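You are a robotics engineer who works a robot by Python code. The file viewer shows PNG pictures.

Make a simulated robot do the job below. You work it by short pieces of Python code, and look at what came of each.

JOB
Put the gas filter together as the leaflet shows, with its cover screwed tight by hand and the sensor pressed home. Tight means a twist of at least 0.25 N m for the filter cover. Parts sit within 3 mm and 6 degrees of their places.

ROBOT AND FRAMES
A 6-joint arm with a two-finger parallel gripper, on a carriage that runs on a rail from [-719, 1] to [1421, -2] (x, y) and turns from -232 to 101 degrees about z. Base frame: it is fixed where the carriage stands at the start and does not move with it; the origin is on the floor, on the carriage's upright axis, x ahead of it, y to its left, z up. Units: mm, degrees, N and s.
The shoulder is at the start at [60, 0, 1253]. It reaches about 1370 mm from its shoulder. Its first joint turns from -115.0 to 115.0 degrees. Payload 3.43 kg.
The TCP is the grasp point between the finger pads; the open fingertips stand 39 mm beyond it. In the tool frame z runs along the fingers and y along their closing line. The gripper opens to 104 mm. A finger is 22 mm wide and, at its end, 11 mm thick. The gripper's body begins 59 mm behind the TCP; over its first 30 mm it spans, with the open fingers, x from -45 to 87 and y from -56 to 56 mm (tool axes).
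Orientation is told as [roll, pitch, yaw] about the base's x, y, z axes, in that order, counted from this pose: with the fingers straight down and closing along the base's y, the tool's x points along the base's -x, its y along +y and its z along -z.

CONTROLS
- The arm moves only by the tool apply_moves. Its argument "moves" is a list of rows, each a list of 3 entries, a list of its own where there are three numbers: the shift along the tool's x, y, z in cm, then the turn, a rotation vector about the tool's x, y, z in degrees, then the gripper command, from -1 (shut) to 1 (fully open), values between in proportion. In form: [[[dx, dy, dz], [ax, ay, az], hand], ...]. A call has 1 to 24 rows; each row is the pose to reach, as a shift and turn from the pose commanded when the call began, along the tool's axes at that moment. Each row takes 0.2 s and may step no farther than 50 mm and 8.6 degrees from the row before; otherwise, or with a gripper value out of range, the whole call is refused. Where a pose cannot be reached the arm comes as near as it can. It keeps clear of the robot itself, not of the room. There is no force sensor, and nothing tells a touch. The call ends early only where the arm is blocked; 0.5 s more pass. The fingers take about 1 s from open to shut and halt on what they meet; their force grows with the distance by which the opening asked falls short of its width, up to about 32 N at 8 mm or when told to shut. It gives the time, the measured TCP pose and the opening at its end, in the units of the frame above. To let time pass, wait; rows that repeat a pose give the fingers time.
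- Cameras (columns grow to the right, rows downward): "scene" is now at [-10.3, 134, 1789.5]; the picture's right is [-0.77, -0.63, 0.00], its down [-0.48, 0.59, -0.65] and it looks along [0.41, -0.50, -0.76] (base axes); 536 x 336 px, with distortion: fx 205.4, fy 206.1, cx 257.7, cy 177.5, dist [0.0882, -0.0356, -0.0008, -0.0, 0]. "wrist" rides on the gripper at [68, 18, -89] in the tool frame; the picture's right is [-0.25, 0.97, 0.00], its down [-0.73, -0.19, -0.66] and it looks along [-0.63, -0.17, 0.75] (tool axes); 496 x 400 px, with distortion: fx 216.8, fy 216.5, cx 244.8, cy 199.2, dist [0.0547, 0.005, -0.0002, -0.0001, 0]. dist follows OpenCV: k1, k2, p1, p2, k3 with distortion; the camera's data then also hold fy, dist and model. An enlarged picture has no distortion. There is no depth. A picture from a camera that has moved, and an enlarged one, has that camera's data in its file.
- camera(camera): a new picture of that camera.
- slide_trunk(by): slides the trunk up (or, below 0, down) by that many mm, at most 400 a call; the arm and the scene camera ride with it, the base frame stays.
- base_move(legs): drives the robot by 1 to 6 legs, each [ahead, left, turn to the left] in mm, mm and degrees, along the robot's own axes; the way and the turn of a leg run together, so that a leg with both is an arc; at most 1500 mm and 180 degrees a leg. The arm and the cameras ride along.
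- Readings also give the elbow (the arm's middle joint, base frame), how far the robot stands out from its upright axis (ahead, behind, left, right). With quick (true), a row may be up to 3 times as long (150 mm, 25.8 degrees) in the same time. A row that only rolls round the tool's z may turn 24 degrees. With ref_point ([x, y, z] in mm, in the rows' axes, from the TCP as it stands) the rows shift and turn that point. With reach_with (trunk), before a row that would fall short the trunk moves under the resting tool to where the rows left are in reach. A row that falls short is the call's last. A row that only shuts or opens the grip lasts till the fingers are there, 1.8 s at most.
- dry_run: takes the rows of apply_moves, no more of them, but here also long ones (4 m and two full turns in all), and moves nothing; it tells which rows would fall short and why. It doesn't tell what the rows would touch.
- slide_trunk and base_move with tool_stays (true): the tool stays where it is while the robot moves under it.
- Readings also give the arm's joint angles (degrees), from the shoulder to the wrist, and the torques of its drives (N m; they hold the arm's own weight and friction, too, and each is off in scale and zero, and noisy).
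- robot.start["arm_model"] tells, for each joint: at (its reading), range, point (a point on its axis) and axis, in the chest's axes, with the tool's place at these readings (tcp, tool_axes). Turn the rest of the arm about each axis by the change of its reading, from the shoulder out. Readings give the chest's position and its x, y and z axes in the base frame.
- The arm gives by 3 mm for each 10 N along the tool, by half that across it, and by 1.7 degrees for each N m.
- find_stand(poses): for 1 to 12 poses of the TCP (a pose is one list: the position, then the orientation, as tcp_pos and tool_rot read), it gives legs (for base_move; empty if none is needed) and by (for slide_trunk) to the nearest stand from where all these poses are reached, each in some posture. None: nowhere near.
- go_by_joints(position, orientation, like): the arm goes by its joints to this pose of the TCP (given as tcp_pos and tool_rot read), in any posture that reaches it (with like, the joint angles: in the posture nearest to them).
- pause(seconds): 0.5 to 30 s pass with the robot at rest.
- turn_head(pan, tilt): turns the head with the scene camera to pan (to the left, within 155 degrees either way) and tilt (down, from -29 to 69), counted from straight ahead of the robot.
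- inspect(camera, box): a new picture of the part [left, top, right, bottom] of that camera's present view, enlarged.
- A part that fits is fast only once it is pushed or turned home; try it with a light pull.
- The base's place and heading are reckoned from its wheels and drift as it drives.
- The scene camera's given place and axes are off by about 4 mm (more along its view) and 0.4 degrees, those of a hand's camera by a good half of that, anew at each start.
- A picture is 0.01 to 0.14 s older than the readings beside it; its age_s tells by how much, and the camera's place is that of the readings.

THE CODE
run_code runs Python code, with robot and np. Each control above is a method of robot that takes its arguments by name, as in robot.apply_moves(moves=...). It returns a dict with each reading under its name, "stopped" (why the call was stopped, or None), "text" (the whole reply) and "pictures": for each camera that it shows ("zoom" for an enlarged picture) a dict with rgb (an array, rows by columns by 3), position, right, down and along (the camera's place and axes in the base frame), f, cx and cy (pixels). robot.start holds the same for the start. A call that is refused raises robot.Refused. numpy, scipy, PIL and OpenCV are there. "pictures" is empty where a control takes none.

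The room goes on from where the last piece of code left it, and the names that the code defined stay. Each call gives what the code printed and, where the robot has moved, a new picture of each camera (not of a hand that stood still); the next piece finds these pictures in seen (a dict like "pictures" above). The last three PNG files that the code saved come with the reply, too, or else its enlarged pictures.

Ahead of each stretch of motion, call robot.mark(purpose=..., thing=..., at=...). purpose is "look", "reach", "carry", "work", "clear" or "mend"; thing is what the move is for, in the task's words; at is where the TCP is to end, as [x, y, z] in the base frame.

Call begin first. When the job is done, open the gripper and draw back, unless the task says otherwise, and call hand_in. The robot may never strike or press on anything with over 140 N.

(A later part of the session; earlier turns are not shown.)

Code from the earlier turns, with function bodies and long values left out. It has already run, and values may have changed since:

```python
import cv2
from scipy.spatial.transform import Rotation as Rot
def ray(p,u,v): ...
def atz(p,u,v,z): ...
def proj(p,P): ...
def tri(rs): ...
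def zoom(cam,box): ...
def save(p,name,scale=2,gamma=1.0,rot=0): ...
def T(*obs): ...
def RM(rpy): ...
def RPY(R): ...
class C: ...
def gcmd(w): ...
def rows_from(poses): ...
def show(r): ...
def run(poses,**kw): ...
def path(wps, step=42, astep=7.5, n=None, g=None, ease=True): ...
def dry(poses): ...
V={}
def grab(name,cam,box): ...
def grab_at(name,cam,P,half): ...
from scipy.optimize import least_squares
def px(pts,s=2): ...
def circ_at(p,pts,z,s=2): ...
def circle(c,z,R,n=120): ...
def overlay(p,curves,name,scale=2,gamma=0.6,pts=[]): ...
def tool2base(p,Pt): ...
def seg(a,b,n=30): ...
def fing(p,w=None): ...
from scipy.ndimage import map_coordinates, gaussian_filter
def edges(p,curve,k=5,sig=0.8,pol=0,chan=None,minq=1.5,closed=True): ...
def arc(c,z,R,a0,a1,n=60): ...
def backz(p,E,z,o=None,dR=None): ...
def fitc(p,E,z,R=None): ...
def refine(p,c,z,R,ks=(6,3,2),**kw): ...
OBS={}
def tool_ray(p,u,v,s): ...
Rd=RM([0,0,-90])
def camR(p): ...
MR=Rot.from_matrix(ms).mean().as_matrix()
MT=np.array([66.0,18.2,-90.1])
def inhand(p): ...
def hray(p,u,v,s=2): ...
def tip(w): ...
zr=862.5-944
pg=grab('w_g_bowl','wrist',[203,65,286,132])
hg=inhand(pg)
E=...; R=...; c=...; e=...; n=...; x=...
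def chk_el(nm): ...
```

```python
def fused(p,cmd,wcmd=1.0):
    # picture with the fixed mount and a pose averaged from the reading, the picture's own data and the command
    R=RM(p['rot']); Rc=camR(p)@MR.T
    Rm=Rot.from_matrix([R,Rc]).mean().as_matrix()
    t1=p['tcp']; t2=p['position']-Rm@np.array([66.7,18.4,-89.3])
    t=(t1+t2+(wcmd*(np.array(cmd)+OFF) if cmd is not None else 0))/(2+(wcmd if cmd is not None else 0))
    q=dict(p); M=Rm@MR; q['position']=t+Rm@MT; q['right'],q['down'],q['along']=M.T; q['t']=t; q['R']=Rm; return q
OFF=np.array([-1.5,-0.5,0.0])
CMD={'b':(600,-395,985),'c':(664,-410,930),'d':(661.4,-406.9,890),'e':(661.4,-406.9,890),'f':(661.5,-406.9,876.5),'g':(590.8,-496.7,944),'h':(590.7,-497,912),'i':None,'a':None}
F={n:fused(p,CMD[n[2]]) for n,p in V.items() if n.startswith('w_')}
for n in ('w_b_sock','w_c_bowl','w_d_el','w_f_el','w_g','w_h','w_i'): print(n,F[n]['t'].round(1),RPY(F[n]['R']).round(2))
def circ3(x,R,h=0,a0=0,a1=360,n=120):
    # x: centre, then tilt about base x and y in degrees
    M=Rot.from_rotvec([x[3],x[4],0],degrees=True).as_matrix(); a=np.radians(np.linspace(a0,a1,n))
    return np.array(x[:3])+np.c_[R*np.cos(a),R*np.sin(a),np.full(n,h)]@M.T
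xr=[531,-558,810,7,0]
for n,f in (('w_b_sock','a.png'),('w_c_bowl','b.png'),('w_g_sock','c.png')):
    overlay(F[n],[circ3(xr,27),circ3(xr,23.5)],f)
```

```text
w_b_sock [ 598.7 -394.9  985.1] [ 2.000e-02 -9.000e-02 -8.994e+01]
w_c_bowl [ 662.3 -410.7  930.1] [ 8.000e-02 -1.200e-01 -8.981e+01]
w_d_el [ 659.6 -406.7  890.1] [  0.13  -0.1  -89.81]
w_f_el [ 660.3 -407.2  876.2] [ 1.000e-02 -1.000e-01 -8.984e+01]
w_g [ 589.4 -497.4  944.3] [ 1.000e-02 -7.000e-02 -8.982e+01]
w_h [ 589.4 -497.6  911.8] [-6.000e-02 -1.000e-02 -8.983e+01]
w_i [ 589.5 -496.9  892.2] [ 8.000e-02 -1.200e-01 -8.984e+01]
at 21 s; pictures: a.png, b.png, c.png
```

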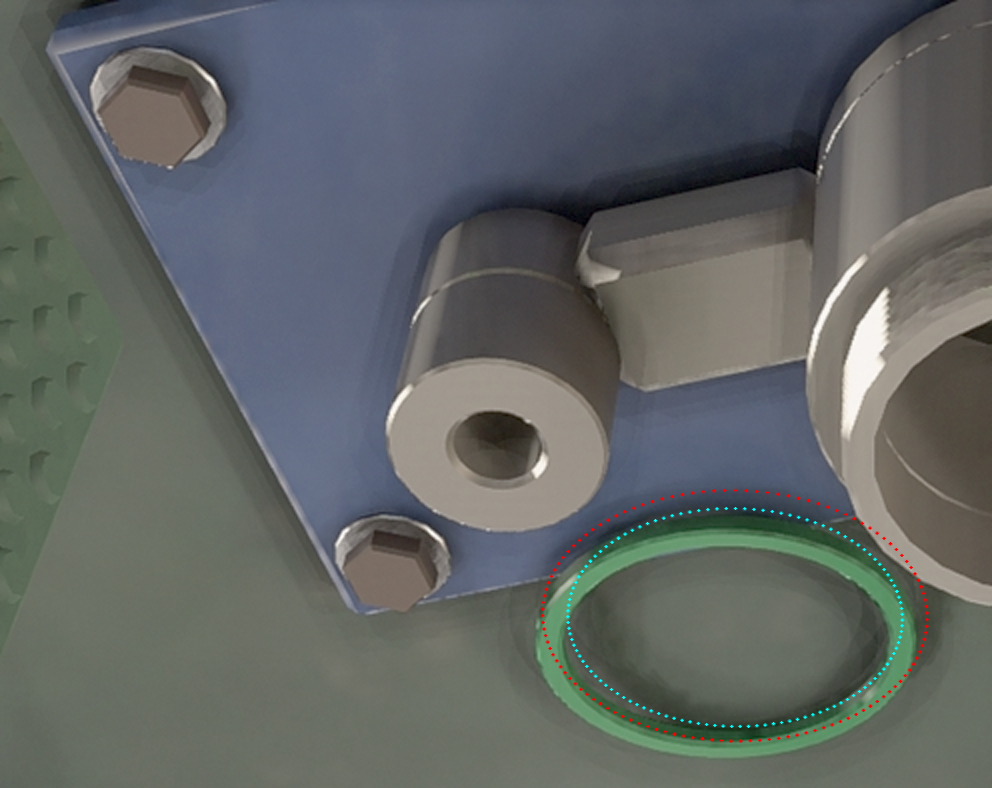

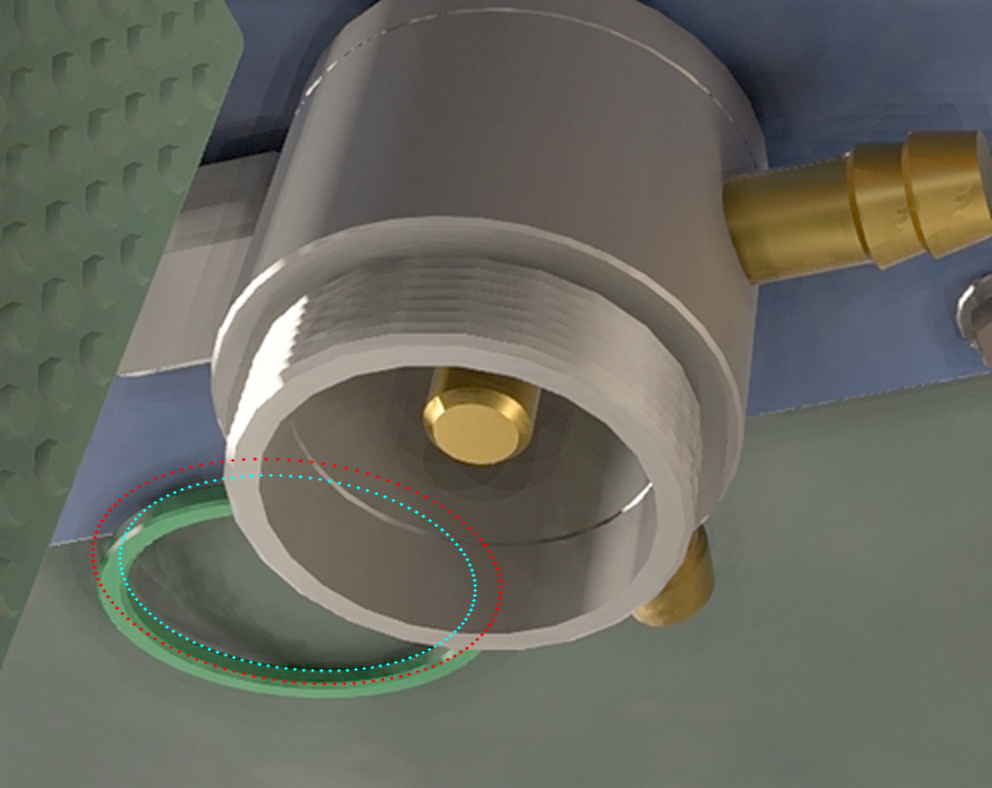

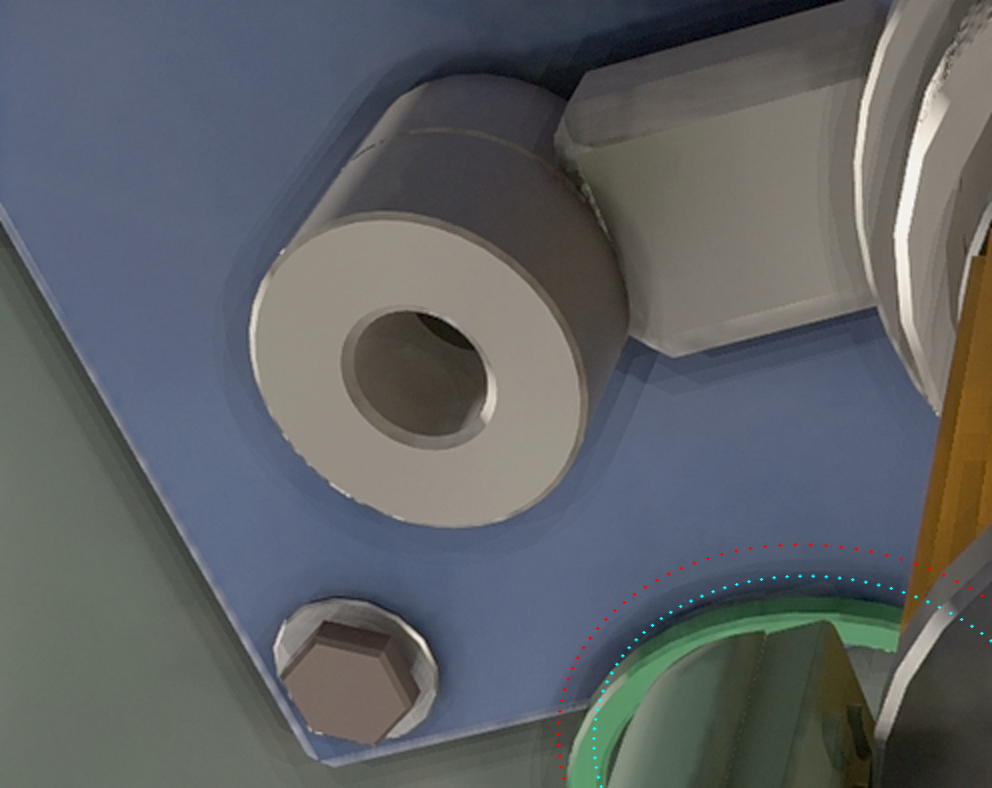

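```python
def greenness(p):
    a=255*(p['rgb']/255.)**0.6; return gaussian_filter((a[...,1]-a[...,0])/(a[...,1]+a[...,0]+10),0.6)
def ring_pts(p,th=0.14,box=None,excl=None):
    g=greenness(p); G=cv2.resize(g,None,fx=4,fy=4,interpolation=cv2.INTER_CUBIC)
    m=(G>th).astype(np.uint8); cs,_=cv2.findContours(m,cv2.RETR_LIST,cv2.CHAIN_APPROX_NONE)
    P=np.vstack([c[:,0] for c in cs if len(c)>150]).astype(float); P=(P+0.5)/4-0.5
    H,W=g.shape; P=P[(P[:,0]>2)&(P[:,0]<W-3)&(P[:,1]>2)&(P[:,1]<H-3)]
    if box is not None: P=P[(P[:,0]*2>box[0])&(P[:,1]*2>box[1])&(P[:,0]*2<box[2])&(P[:,1]*2<box[3])]
    for b in (excl or []): P=P[~((P[:,0]*2>b[0])&(P[:,1]*2>b[1])&(P[:,0]*2<b[2])&(P[:,1]*2<b[3]))]
    return P[::12]
def dirs(p,E):
    d=np.array(p['along'])+np.outer((E[:,0]-p['cx'])/p['f'],p['right'])+np.outer((E[:,1]-p['cy'])/p['f'],p['down']); return d/np.linalg.norm(d,axis=1)[:,None]
def torus_res(x,R,rr,p,E):
    Cc=circ3(x,R,n=721)-p['position']; d=dirs(p,E)
    D2=(Cc**2).sum(1)[None]-(d@Cc.T)**2; return np.sqrt(np.maximum(D2.min(1),0))-rr
RP={'w_b_sock':ring_pts(F['w_b_sock'],box=(500,480,950,788)),'w_c_bowl':ring_pts(F['w_c_bowl'],box=(60,470,450,720),excl=[(215,400,500,620)]),
    'w_g_sock':ring_pts(F['w_g_sock'],box=(550,580,890,788),excl=[(615,628,850,788)])}
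def ff(x): return np.concatenate([torus_res(x[:5],x[5],x[6],F[n],E) for n,E in RP.items()])
s=least_squares(ff,[529,-562,808,8,0,25,1.8],loss='soft_l1',f_scale=0.15,diff_step=1e-4,x_scale=1); print(s.x.round(2),np.median(abs(s.fun)),[len(E) for E in RP.values()])
xr=s.x
overlay(F['w_b_sock'],[circ3(xr,xr[5]),backz(F['w_b_sock'],RP['w_b_sock'],800)],'a.png')
overlay(F['w_i_plate'],[circ3(xr,xr[5])],'b.png')
# plate corners, bolts
print('boltA',T((F['w_b_sock'],389,579,2),(F['w_g_sock'],347,692,2)))
print('plate corner A',T((F['w_b_sock'],357,612,2),(F['w_g_sock'],327,763,2)))
print('boltB',T((F['w_b_sock'],152,122,2),(F['w_c_sock'],68,88,2)))
print('sock',T((F['w_b_sock'],497,449,2),(F['w_g_sock'],419,377,2)))
```

```text
[ 5.2793e+02 -5.6386e+02  8.0723e+02  1.0130e+01  3.3000e-01  2.5080e+01
  1.9800e+00] 0.144087918119998 [290, 166, 74]
boltA (array([ 487.8, -537.2,  810.9]), array([0.4, 0.4]))
plate corner A (array([ 476.9, -548.5,  802.5]), array([0.6, 0.6]))
boltB (array([ 489.6, -460.7,  814.5]), array([0.4, 0.4]))
sock (array([ 521.6, -499.3,  838.6]), array([0.4, 0.4]))
at 21 s; pictures: a.png, b.png
```

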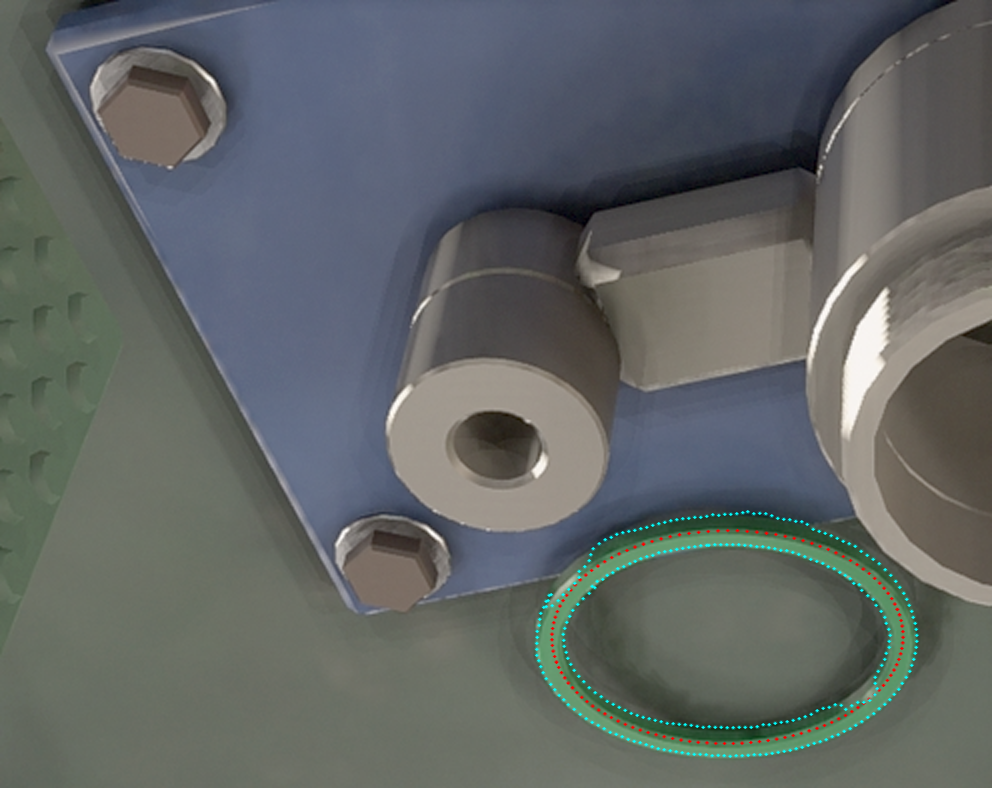

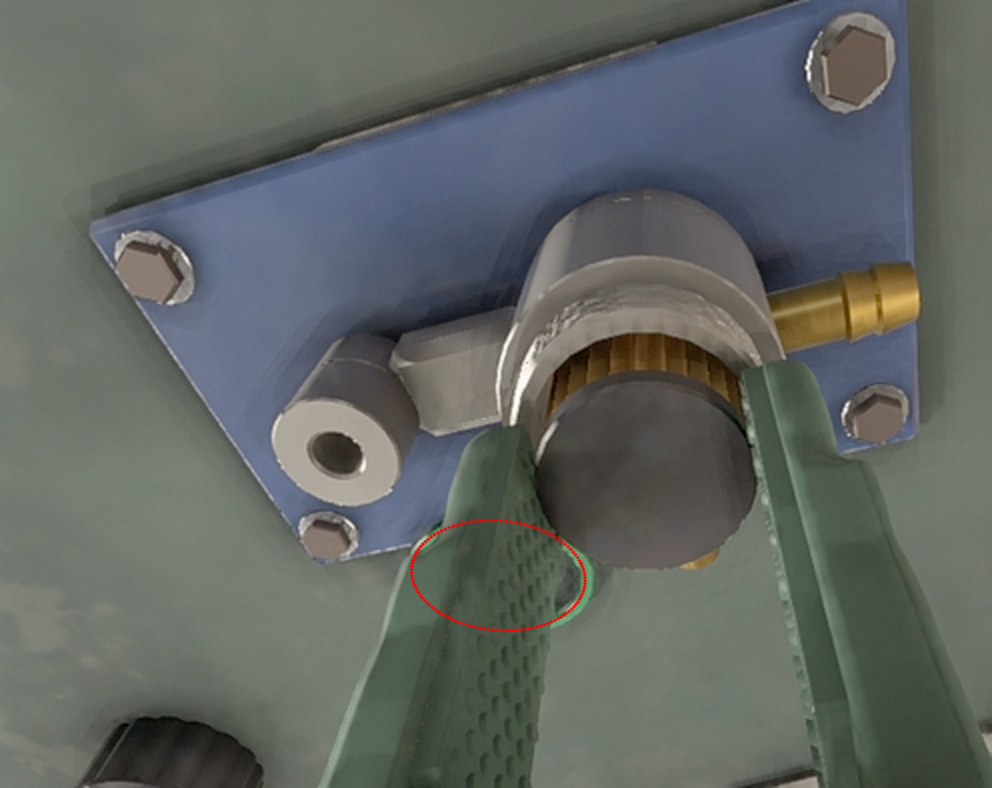

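```python
robot.mark(purpose='clear',thing='filter element',at=[589,-497,915])
P=lambda z:[590.5,-497.1,z]
r=run([(P(892.3),Rd,-1),(P(892.8),Rd,gcmd(42)),(P(894),Rd,gcmd(46)),(P(899),Rd,gcmd(52)),(P(908),Rd,gcmd(60)),(P(915),Rd,gcmd(64))])
p=grab_at('w_j','wrist',[589,-496,865],55); h=inhand(p); CMD['j']=tuple(C.p)
zr=863.3-915
E,xe,e,k=refine(h,(0,-0.5),-37.5,17.15,ks=(5,2),pol=-1); print('el',xe,e,k)
c=(0,-0.6);R=19.3
for k in (4,2,2):
    E2=edges(h,arc(c,zr,R,-10,190,100),k=k,pol=1); x,e,n=fitc(h,E2,zr); c,R=x[:2],x[2]
print('bowl',x,e,n)
overlay(h,[circle(xe[:2],-37.5,xe[2]),circle(c,zr,R),circle(c,zr-12.5,26.8)],'a.png',2)
grab('w_j_plate','wrist',[80,15,330,215]);grab_at('w_j_sock','wrist',[521,-499,835],42);
```

```text
t 23.2 tcp [589.1, -497.1, 915.3] [0.0, -0.1, -89.8] w 64.2 stop None
  cmd [ 590.5 -497.1  915. ] [  0.   0. -90.] q [-3.3, 61.2, 0.0, 98.3, -0.1, 20.6, 56.4] tq [0.07, -68.75, -0.74, -6.94, 0.08, 0.19, -0.12]
el [ 0.11 -0.99 17.42] 0.075 91
bowl [-0.05 -0.82 19.33] 0.044 90
at 23 s; pictures: scene, wrist, a.png
```

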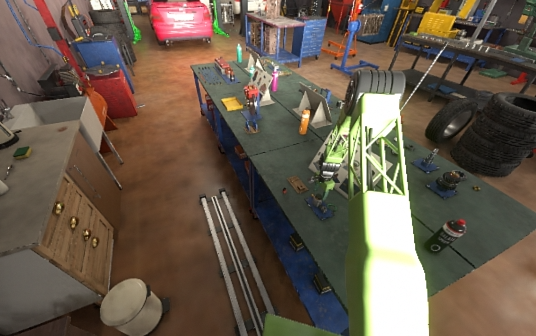

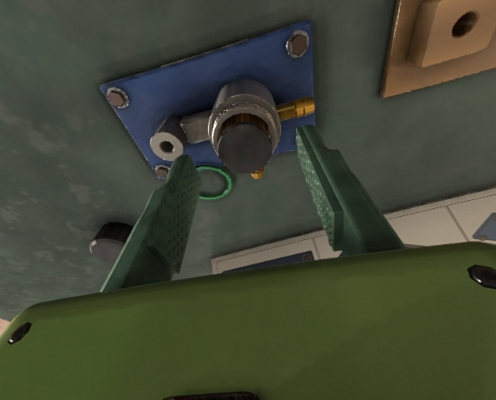

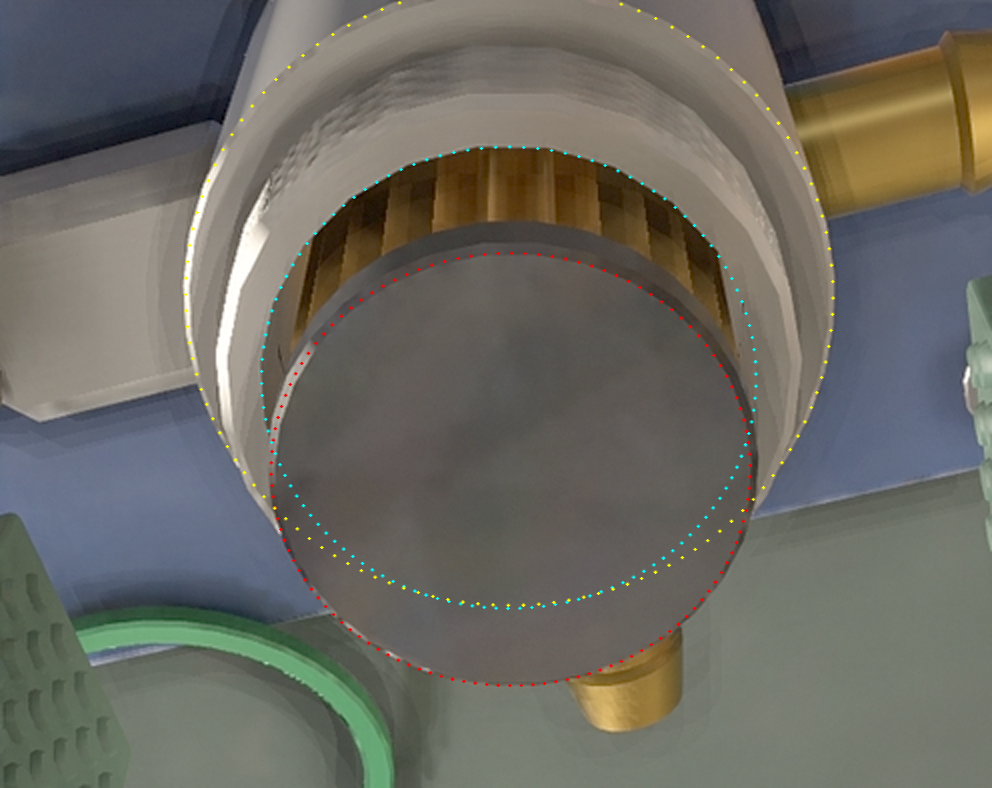

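```python
robot.mark(purpose='reach',thing='O-ring',at=[528,-569,833])
ps=path([([560,-545,912],[0,5,-90]),([529.5,-574.5,868],[0,10,-90])],step=26,g=gcmd(66))
dry(ps); r=run(ps); CMD['k']=tuple(C.p)
p=grab_at('w_k_ring','wrist',[528,-564,807],62); F['w_k_ring']=f=fused(p,C.p)
overlay(f,[circ3(xr,xr[5])],'a.png',2.5)
grab('w_k_plate','wrist',[130,0,380,200]); grab_at('w_k_cov','wrist',[375,-640,820],55)
save(grab_at('s_k','scene',[540,-540,830],30),'b.png',3,0.6)
```

```text
every row is in reach
t 25.1 tcp [529.7, -573.4, 868.5] [-0.3, 9.8, -90.0] w 65.7 stop None
  cmd [ 529.5 -574.5  868. ] [  0.  10. -90.] q [5.3, 65.8, 0.0, 93.4, 14.9, 28.4, 34.0] tq [-0.47, -70.96, -0.75, -6.66, 0.02, 0.27, -0.07]
at 25 s; pictures: scene, wrist, a.png, b.png
```

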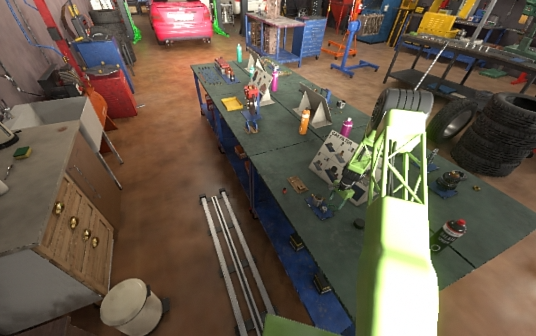

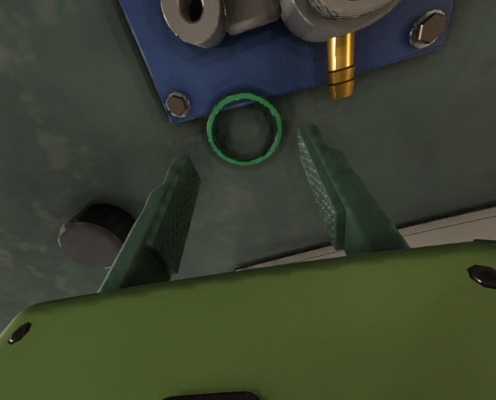

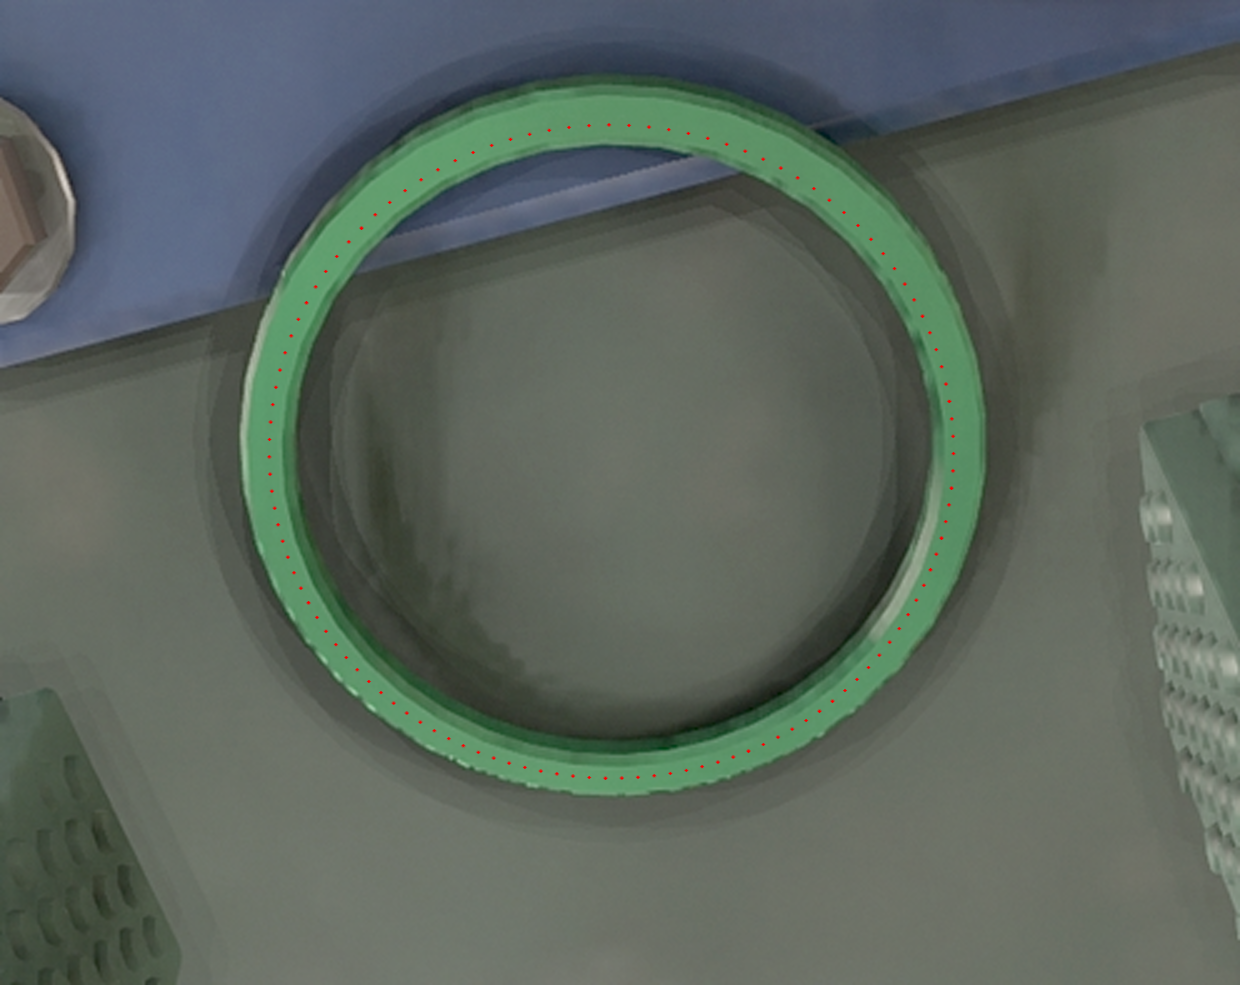

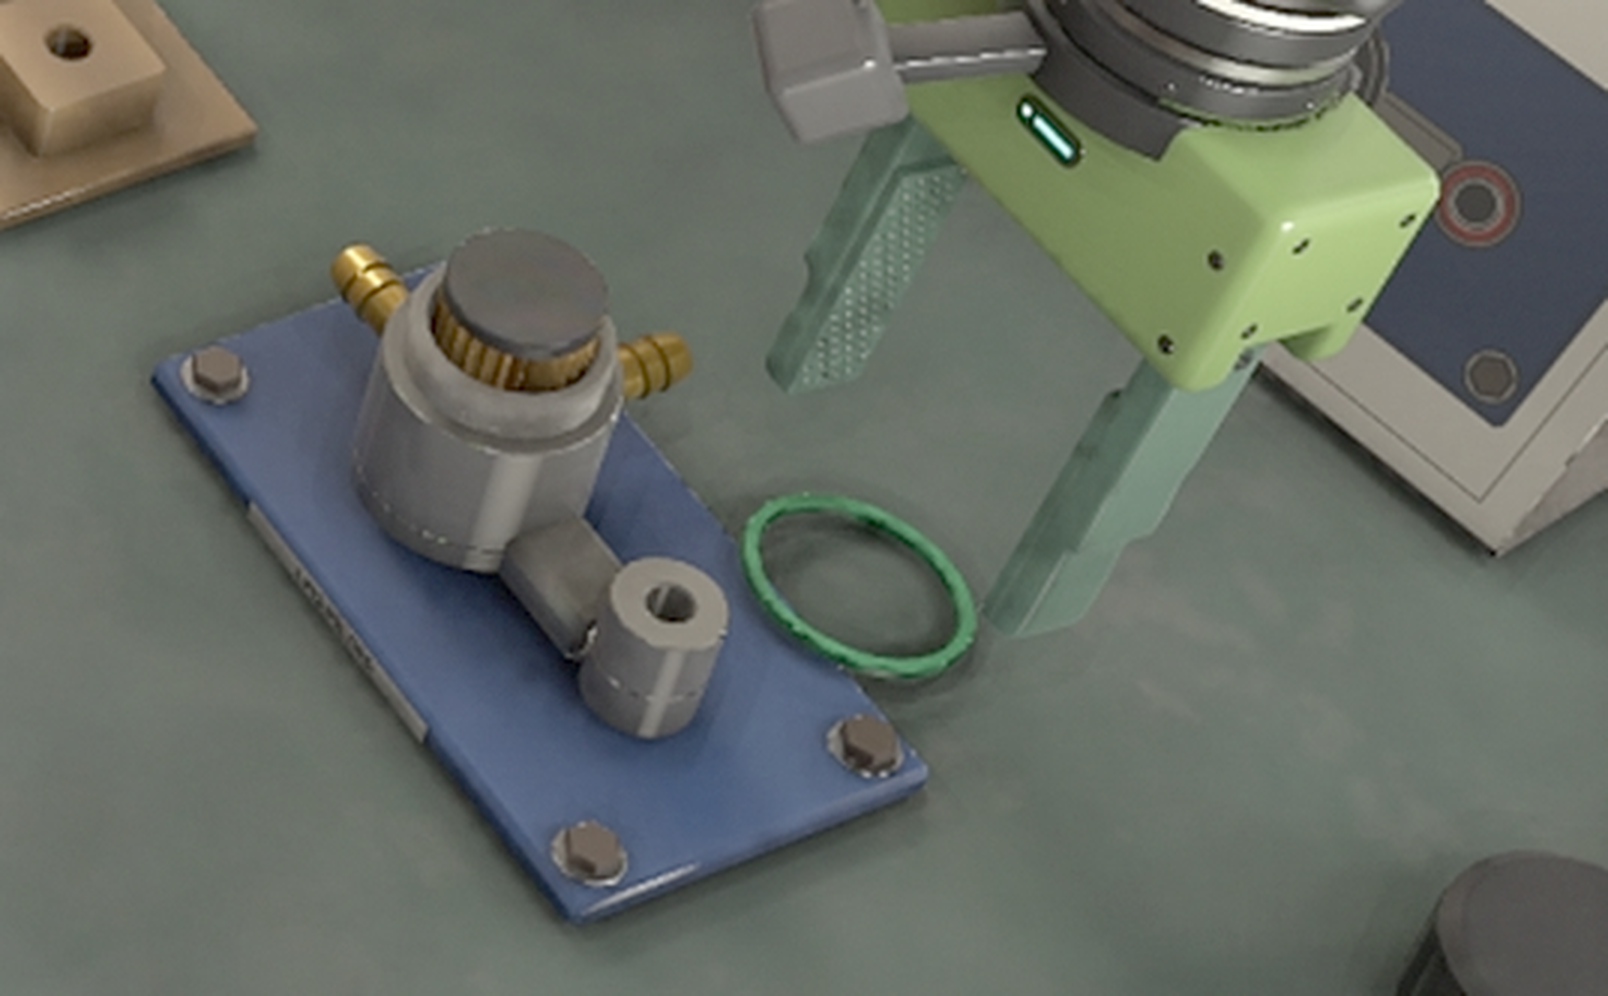

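```python
F['w_j']=fused(V['w_j'],CMD['j']); F['w_j_plate']=fused(V['w_j_plate'],CMD['j']); F['w_k_ring']=f=fused(V['w_k_ring'],None)
RP['w_k_ring']=ring_pts(f,box=(150,30,820,680)); RP['w_j']=ring_pts(F['w_j'],box=(95,590,420,788))
s=least_squares(ff,xr,loss='soft_l1',f_scale=0.15,diff_step=1e-4); print(s.x.round(2).tolist(),np.median(abs(s.fun))); xr=s.x
hk=inhand(V['w_k_ring'])
s2_=least_squares(lambda x:torus_res(x[:5],xr[5],x[5],hk,RP['w_k_ring']),[0.1,0.1,-62,0.1,0.1,2],loss='soft_l1',f_scale=0.15,diff_step=1e-3); print(s2_.x.round(2).tolist(),np.median(abs(s2_.fun)))
print(f['t'].round(1),RPY(f['R']).round(2), (f['R'].T@(xr[:3]-f['t'])).round(2))
overlay(f,[circ3(xr,xr[5]),backz(f,RP['w_k_ring'],800)],'a.png',2)
```

```text
[528.63, -562.59, 808.61, 10.6, 0.13, 25.03, 2.03] 0.18484197634839172
[0.48, 1.13, -60.91, 1.75, 0.48, 2.1] 0.14265954041880513
[ 528.5 -573.9  869. ] [ -0.21   9.78 -89.91] [ 0.9  0.4 61.4]
at 25 s; pictures: a.png
```

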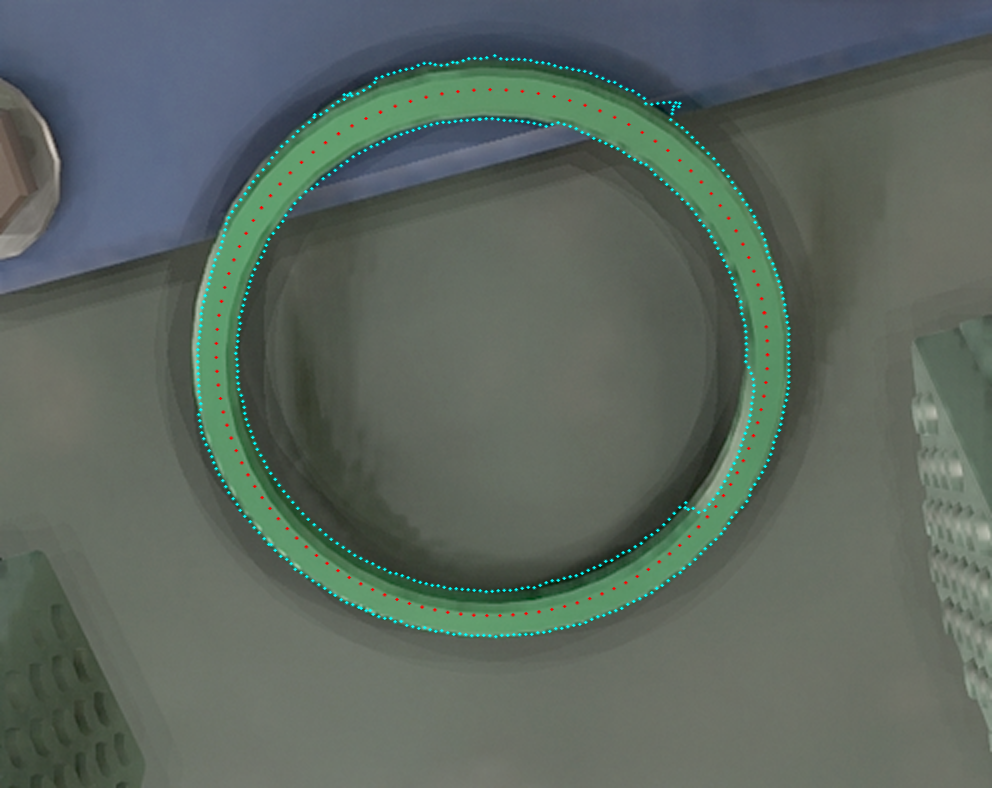

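```python
robot.mark(purpose='reach',thing='O-ring',at=[528.6,-567,833])
p0=C.p.copy(); Rk=C.R.copy(); Rn=RM([0.2,10.8,-90])
def tl(d): return p0+Rk@np.array(d,float)
r=run([(tl([0.3,0.1,10]),Rn,gcmd(64)),(tl([0.8,0.3,23]),Rn,gcmd(61)),(tl([1.2,0.4,32]),Rn,gcmd(61)),(tl([1.2,0.4,36.6]),Rn,gcmd(61))])
p=grab('w_l_ring','wrist',[175,90,315,203]); hl=inhand(p)
E=ring_pts(hl,th=0.17,box=(200,0,800,788))
s2_=least_squares(lambda x:torus_res(x[:5],xr[5],x[5],hl,E),[0.1,0.1,-24.6,0.1,0.1,2],loss='cauchy',f_scale=0.15,diff_step=1e-3); print(s2_.x.round(2).tolist(),np.median(abs(s2_.fun)))
overlay(hl,[circ3(s2_.x,xr[5]),backz(hl,E,-25)],'a.png',2.5)
```

```text
t 26.4 tcp [529.0, -568.0, 833.2] [0.0, 10.7, -89.8] w 61.0 stop None
  cmd [ 529.9 -567.   832.2] [  0.2  10.8 -90. ] q [5.1, 68.4, 0.0, 92.8, 17.5, 27.2, 31.5] tq [1.24, -69.96, -0.8, -5.38, -0.09, 0.24, -0.1]
[0.07, -1.31, -25.87, -0.28, 0.24, 1.92] 0.15494807087924256
at 26 s; pictures: scene, wrist, a.png
```

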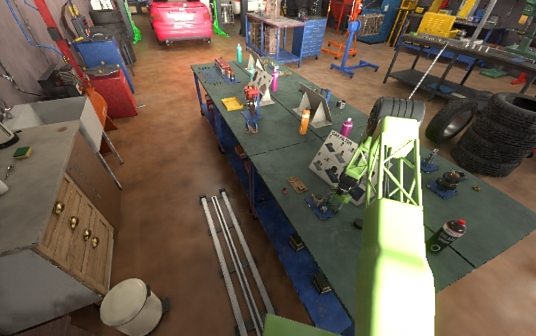

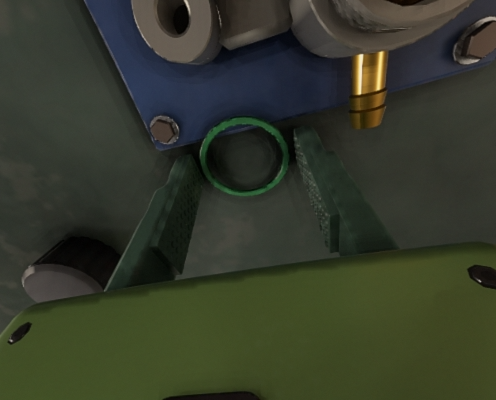

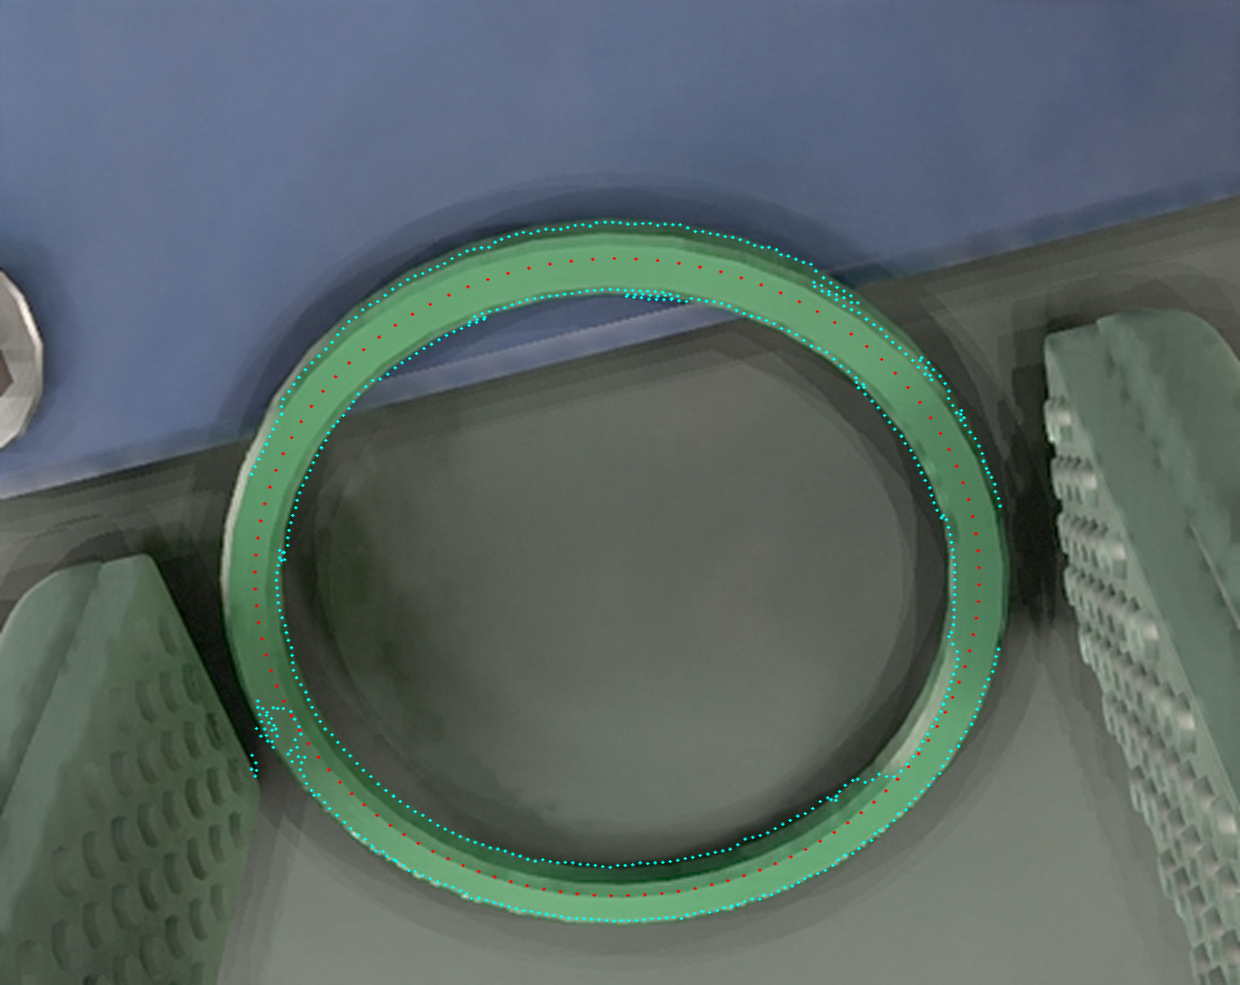

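```python
gr=gcmd(50)
r=run([(C.p,C.R,gr),(C.p,C.R,gr)])
def ring_inhand(nm,z0=-25,box=(200,0,800,788)):
    p=grab(nm,'wrist',[175,90,315,203]); hl=inhand(p)
    E=ring_pts(hl,th=0.17,box=box)
    s2_=least_squares(lambda x:torus_res(x[:5],25.03,x[5],hl,E),[0.1,-1,z0,0.1,0.1,2],loss='cauchy',f_scale=0.15,diff_step=1e-3); print('ring in hand',s2_.x.round(2).tolist(),np.median(abs(s2_.fun)))
    overlay(hl,[circ3(s2_.x,25.03),backz(hl,E,-25)],'a.png',2.5); return s2_.x
xh=ring_inhand('w_m_ring')
```

```text
t 27.1 tcp [528.8, -567.0, 833.4] [0.0, 10.7, -89.9] w 53.9 stop None
  cmd [ 529.9 -567.   832.2] [  0.2  10.8 -90. ] q [5.1, 68.4, 0.0, 92.7, 17.5, 27.2, 31.6] tq [-0.3, -72.57, -0.7, -6.08, -0.01, 0.48, -0.07]
ring in hand [0.29, -1.28, -25.31, -0.51, -0.23, 1.91] 0.14429141248710264
at 27 s; pictures: scene, wrist, a.png
```

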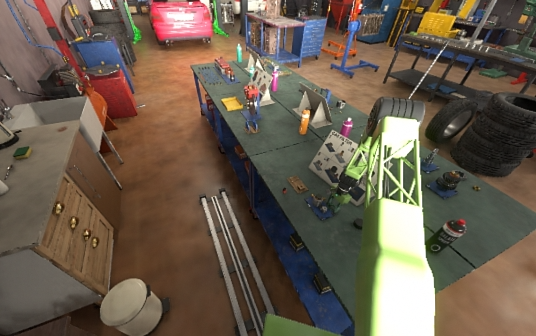

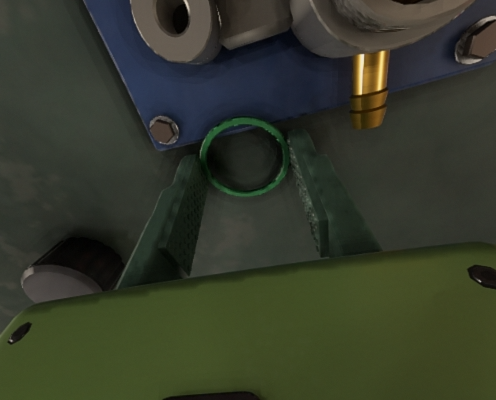

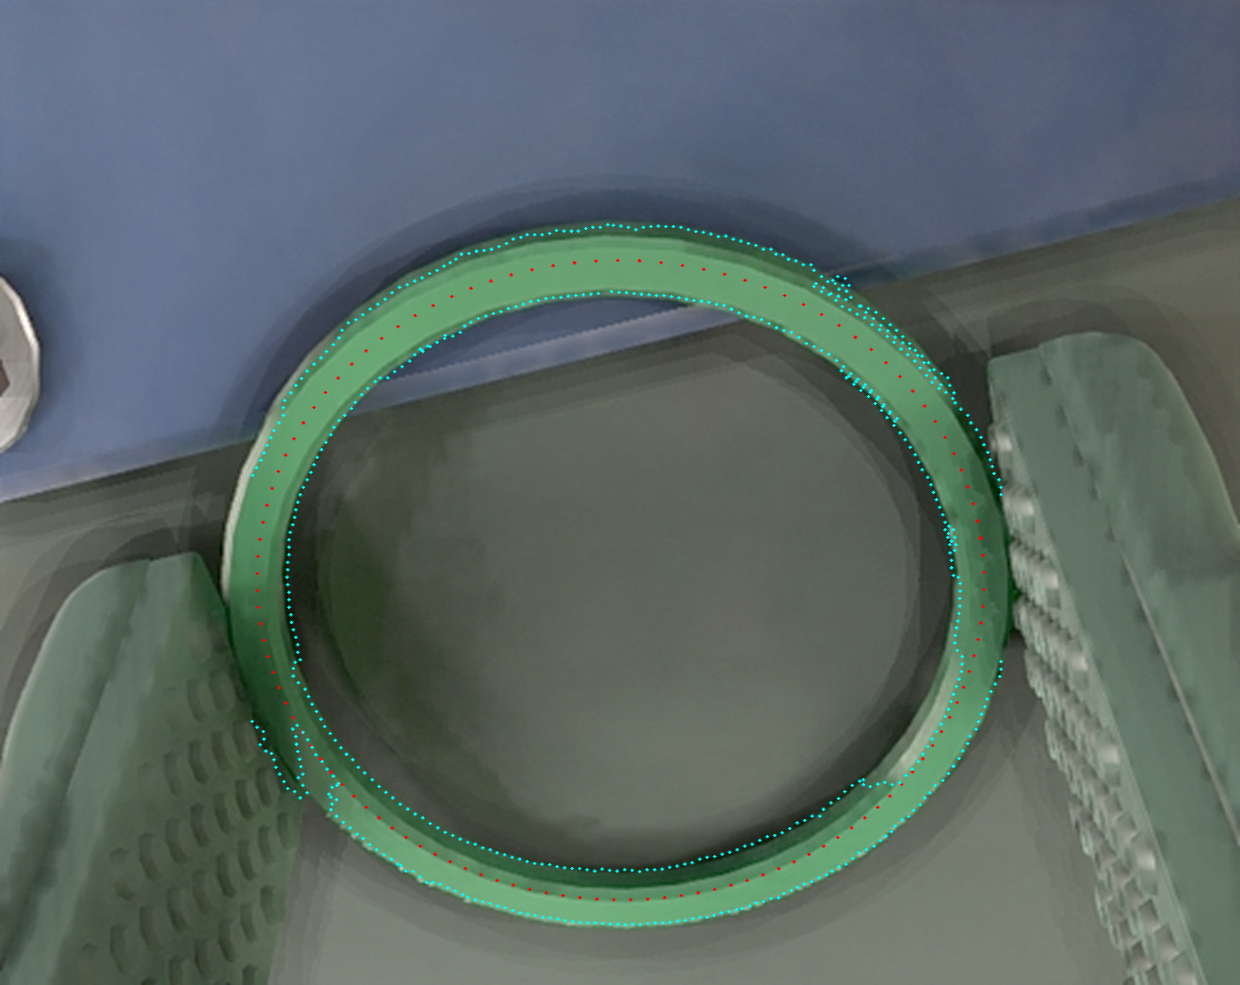

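```python
robot.mark(purpose='carry',thing='O-ring',at=[589,-497,911])
r=run(path([([530,-571,865],[0,10,-90]),([543,-560,908],[0,6,-90]),([580,-510,919],[0,1,-90]),([590.2,-496.6,911],[0,0,-90])],step=24))
xh=ring_inhand('w_n_ring')
def bowl_inhand(nm,z,f='b.png',a0=-10,a1=190):
    p=grab_at(nm,'wrist',[589,-497,865],62); h=inhand(p); zr=863.3-z
    c=(0,-1);R=19.3
    for k in (5,2,2):
        E2=edges(h,arc(c,zr,R,a0,a1,100),k=k,pol=1); x,e,n=fitc(h,E2,zr); c,R=x[:2],x[2]
    print('bowl',x,e,n)
    E,xe,e,k=refine(h,c,zr+14.3,17.2,ks=(5,2),pol=-1); print('el',xe,e,k)
    overlay(h,[circle(xe[:2],zr+14.3,xe[2]),circle(c,zr,R),circle(c,zr-12.5,26.8),circle(c,zr-12.5,23)],f,2.5)
bowl_inhand('w_n',911)
```

```text
t 29.4 tcp [589.1, -497.6, 910.7] [0.0, 0.2, -90.0] w 53.9 stop None
  cmd [ 590.2 -496.6  911. ] [  0.   0. -90.] q [-3.2, 61.5, 0.0, 98.2, 0.6, 20.4, 55.7] tq [0.08, -70.23, -0.82, -6.37, 0.13, 0.06, -0.12]
ring in hand [0.34, -0.6, -24.09, 0.31, -0.52, 1.91] 0.06522962476506111
bowl [-0.26  0.14 18.66] 0.081 62
el [ 0.26 -0.74 17.58] 0.082 61
at 29 s; pictures: scene, wrist, a.png, b.png
```

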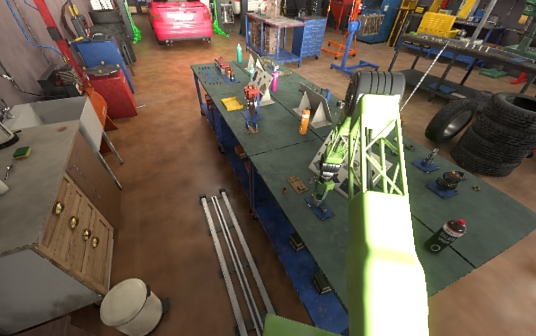

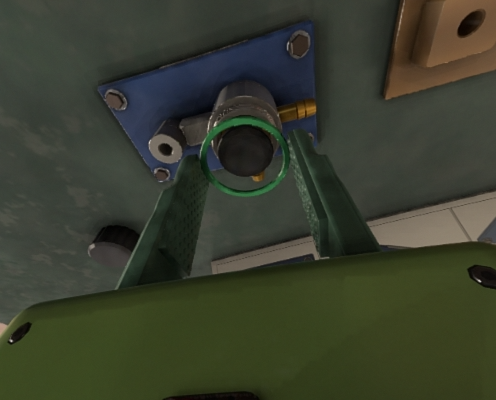

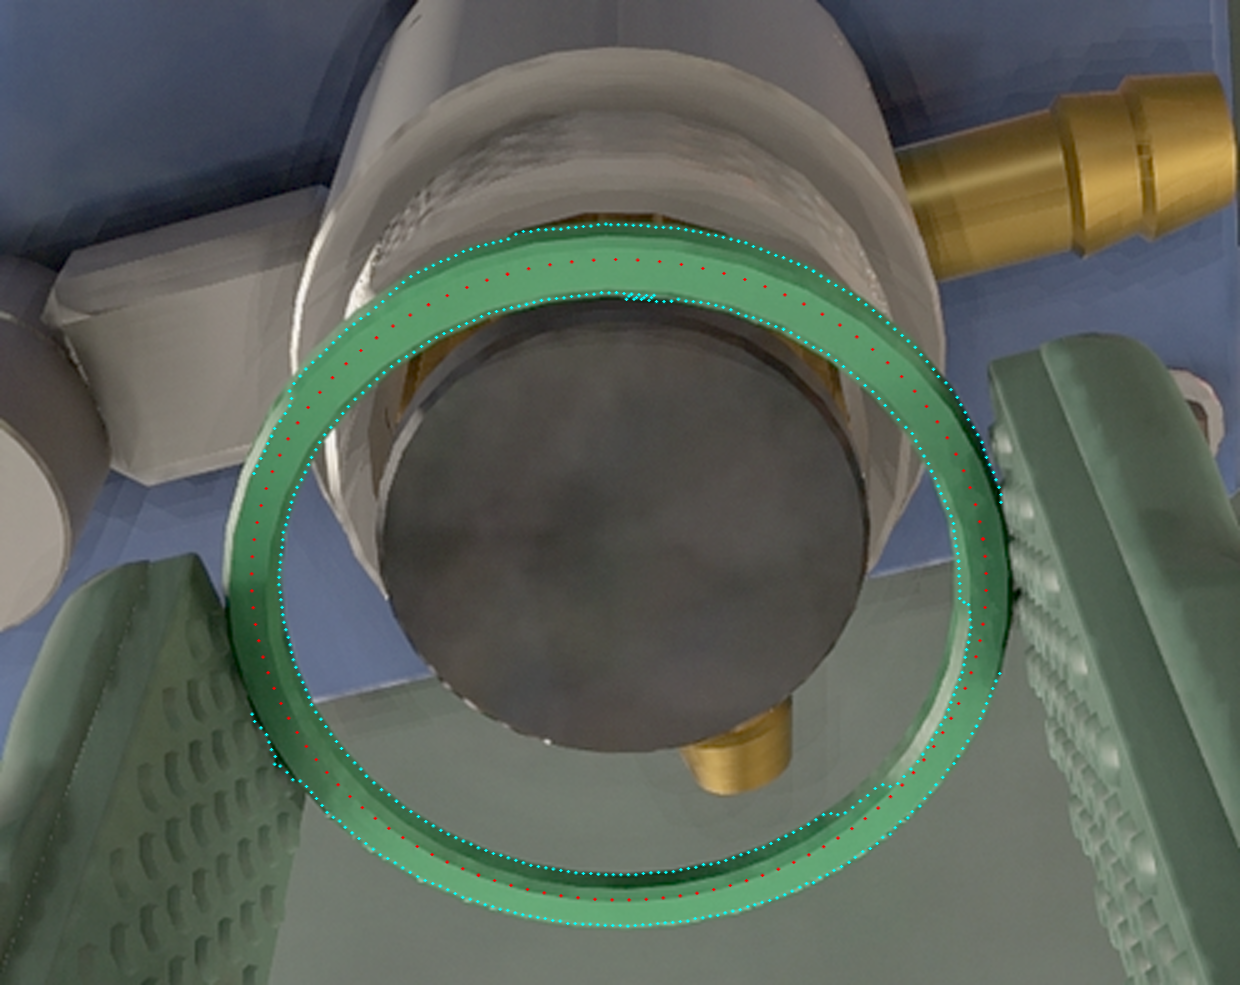

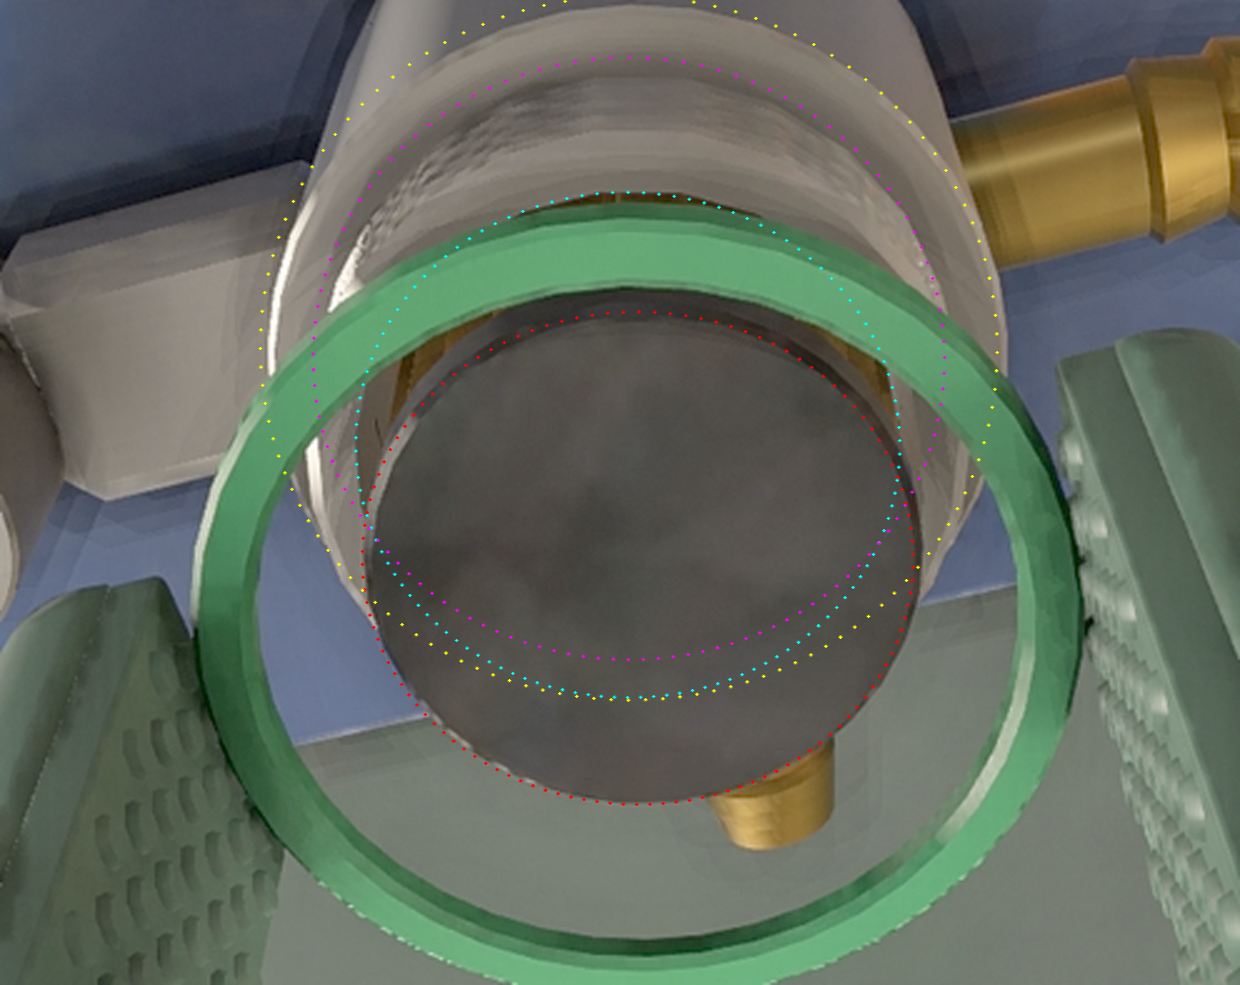

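```python
robot.mark(purpose='carry',thing='O-ring',at=[589,-497,877])
r=run([([590.1,-496.6,z],Rd,gr) for z in (906,899,893,889,886)])
xh=ring_inhand('w_o_ring',-24)
h=inhand(V['w_o_ring']); zr=863.3-886
E,xe,e,k=refine(h,(0.2,-0.7),zr+14.3,17.5,ks=(5,2),pol=-1); print('el',xe,e,k)
```

```text
t 30.7 tcp [589.6, -497.3, 886.3] [0.0, 0.2, -90.0] w 53.9 stop None
  cmd [ 590.1 -496.6  886. ] [  0.   0. -90.] q [-3.3, 63.4, 0.0, 97.6, 0.6, 19.2, 55.8] tq [-0.37, -70.66, -0.83, -6.4, 0.08, 0.0, -0.08]
ring in hand [0.28, -0.26, -22.79, 0.16, 1.81, 1.83] 0.13681303625155095
el [-0.4  -1.23 17.68] 0.088 76
at 31 s; pictures: scene, wrist, a.png
```

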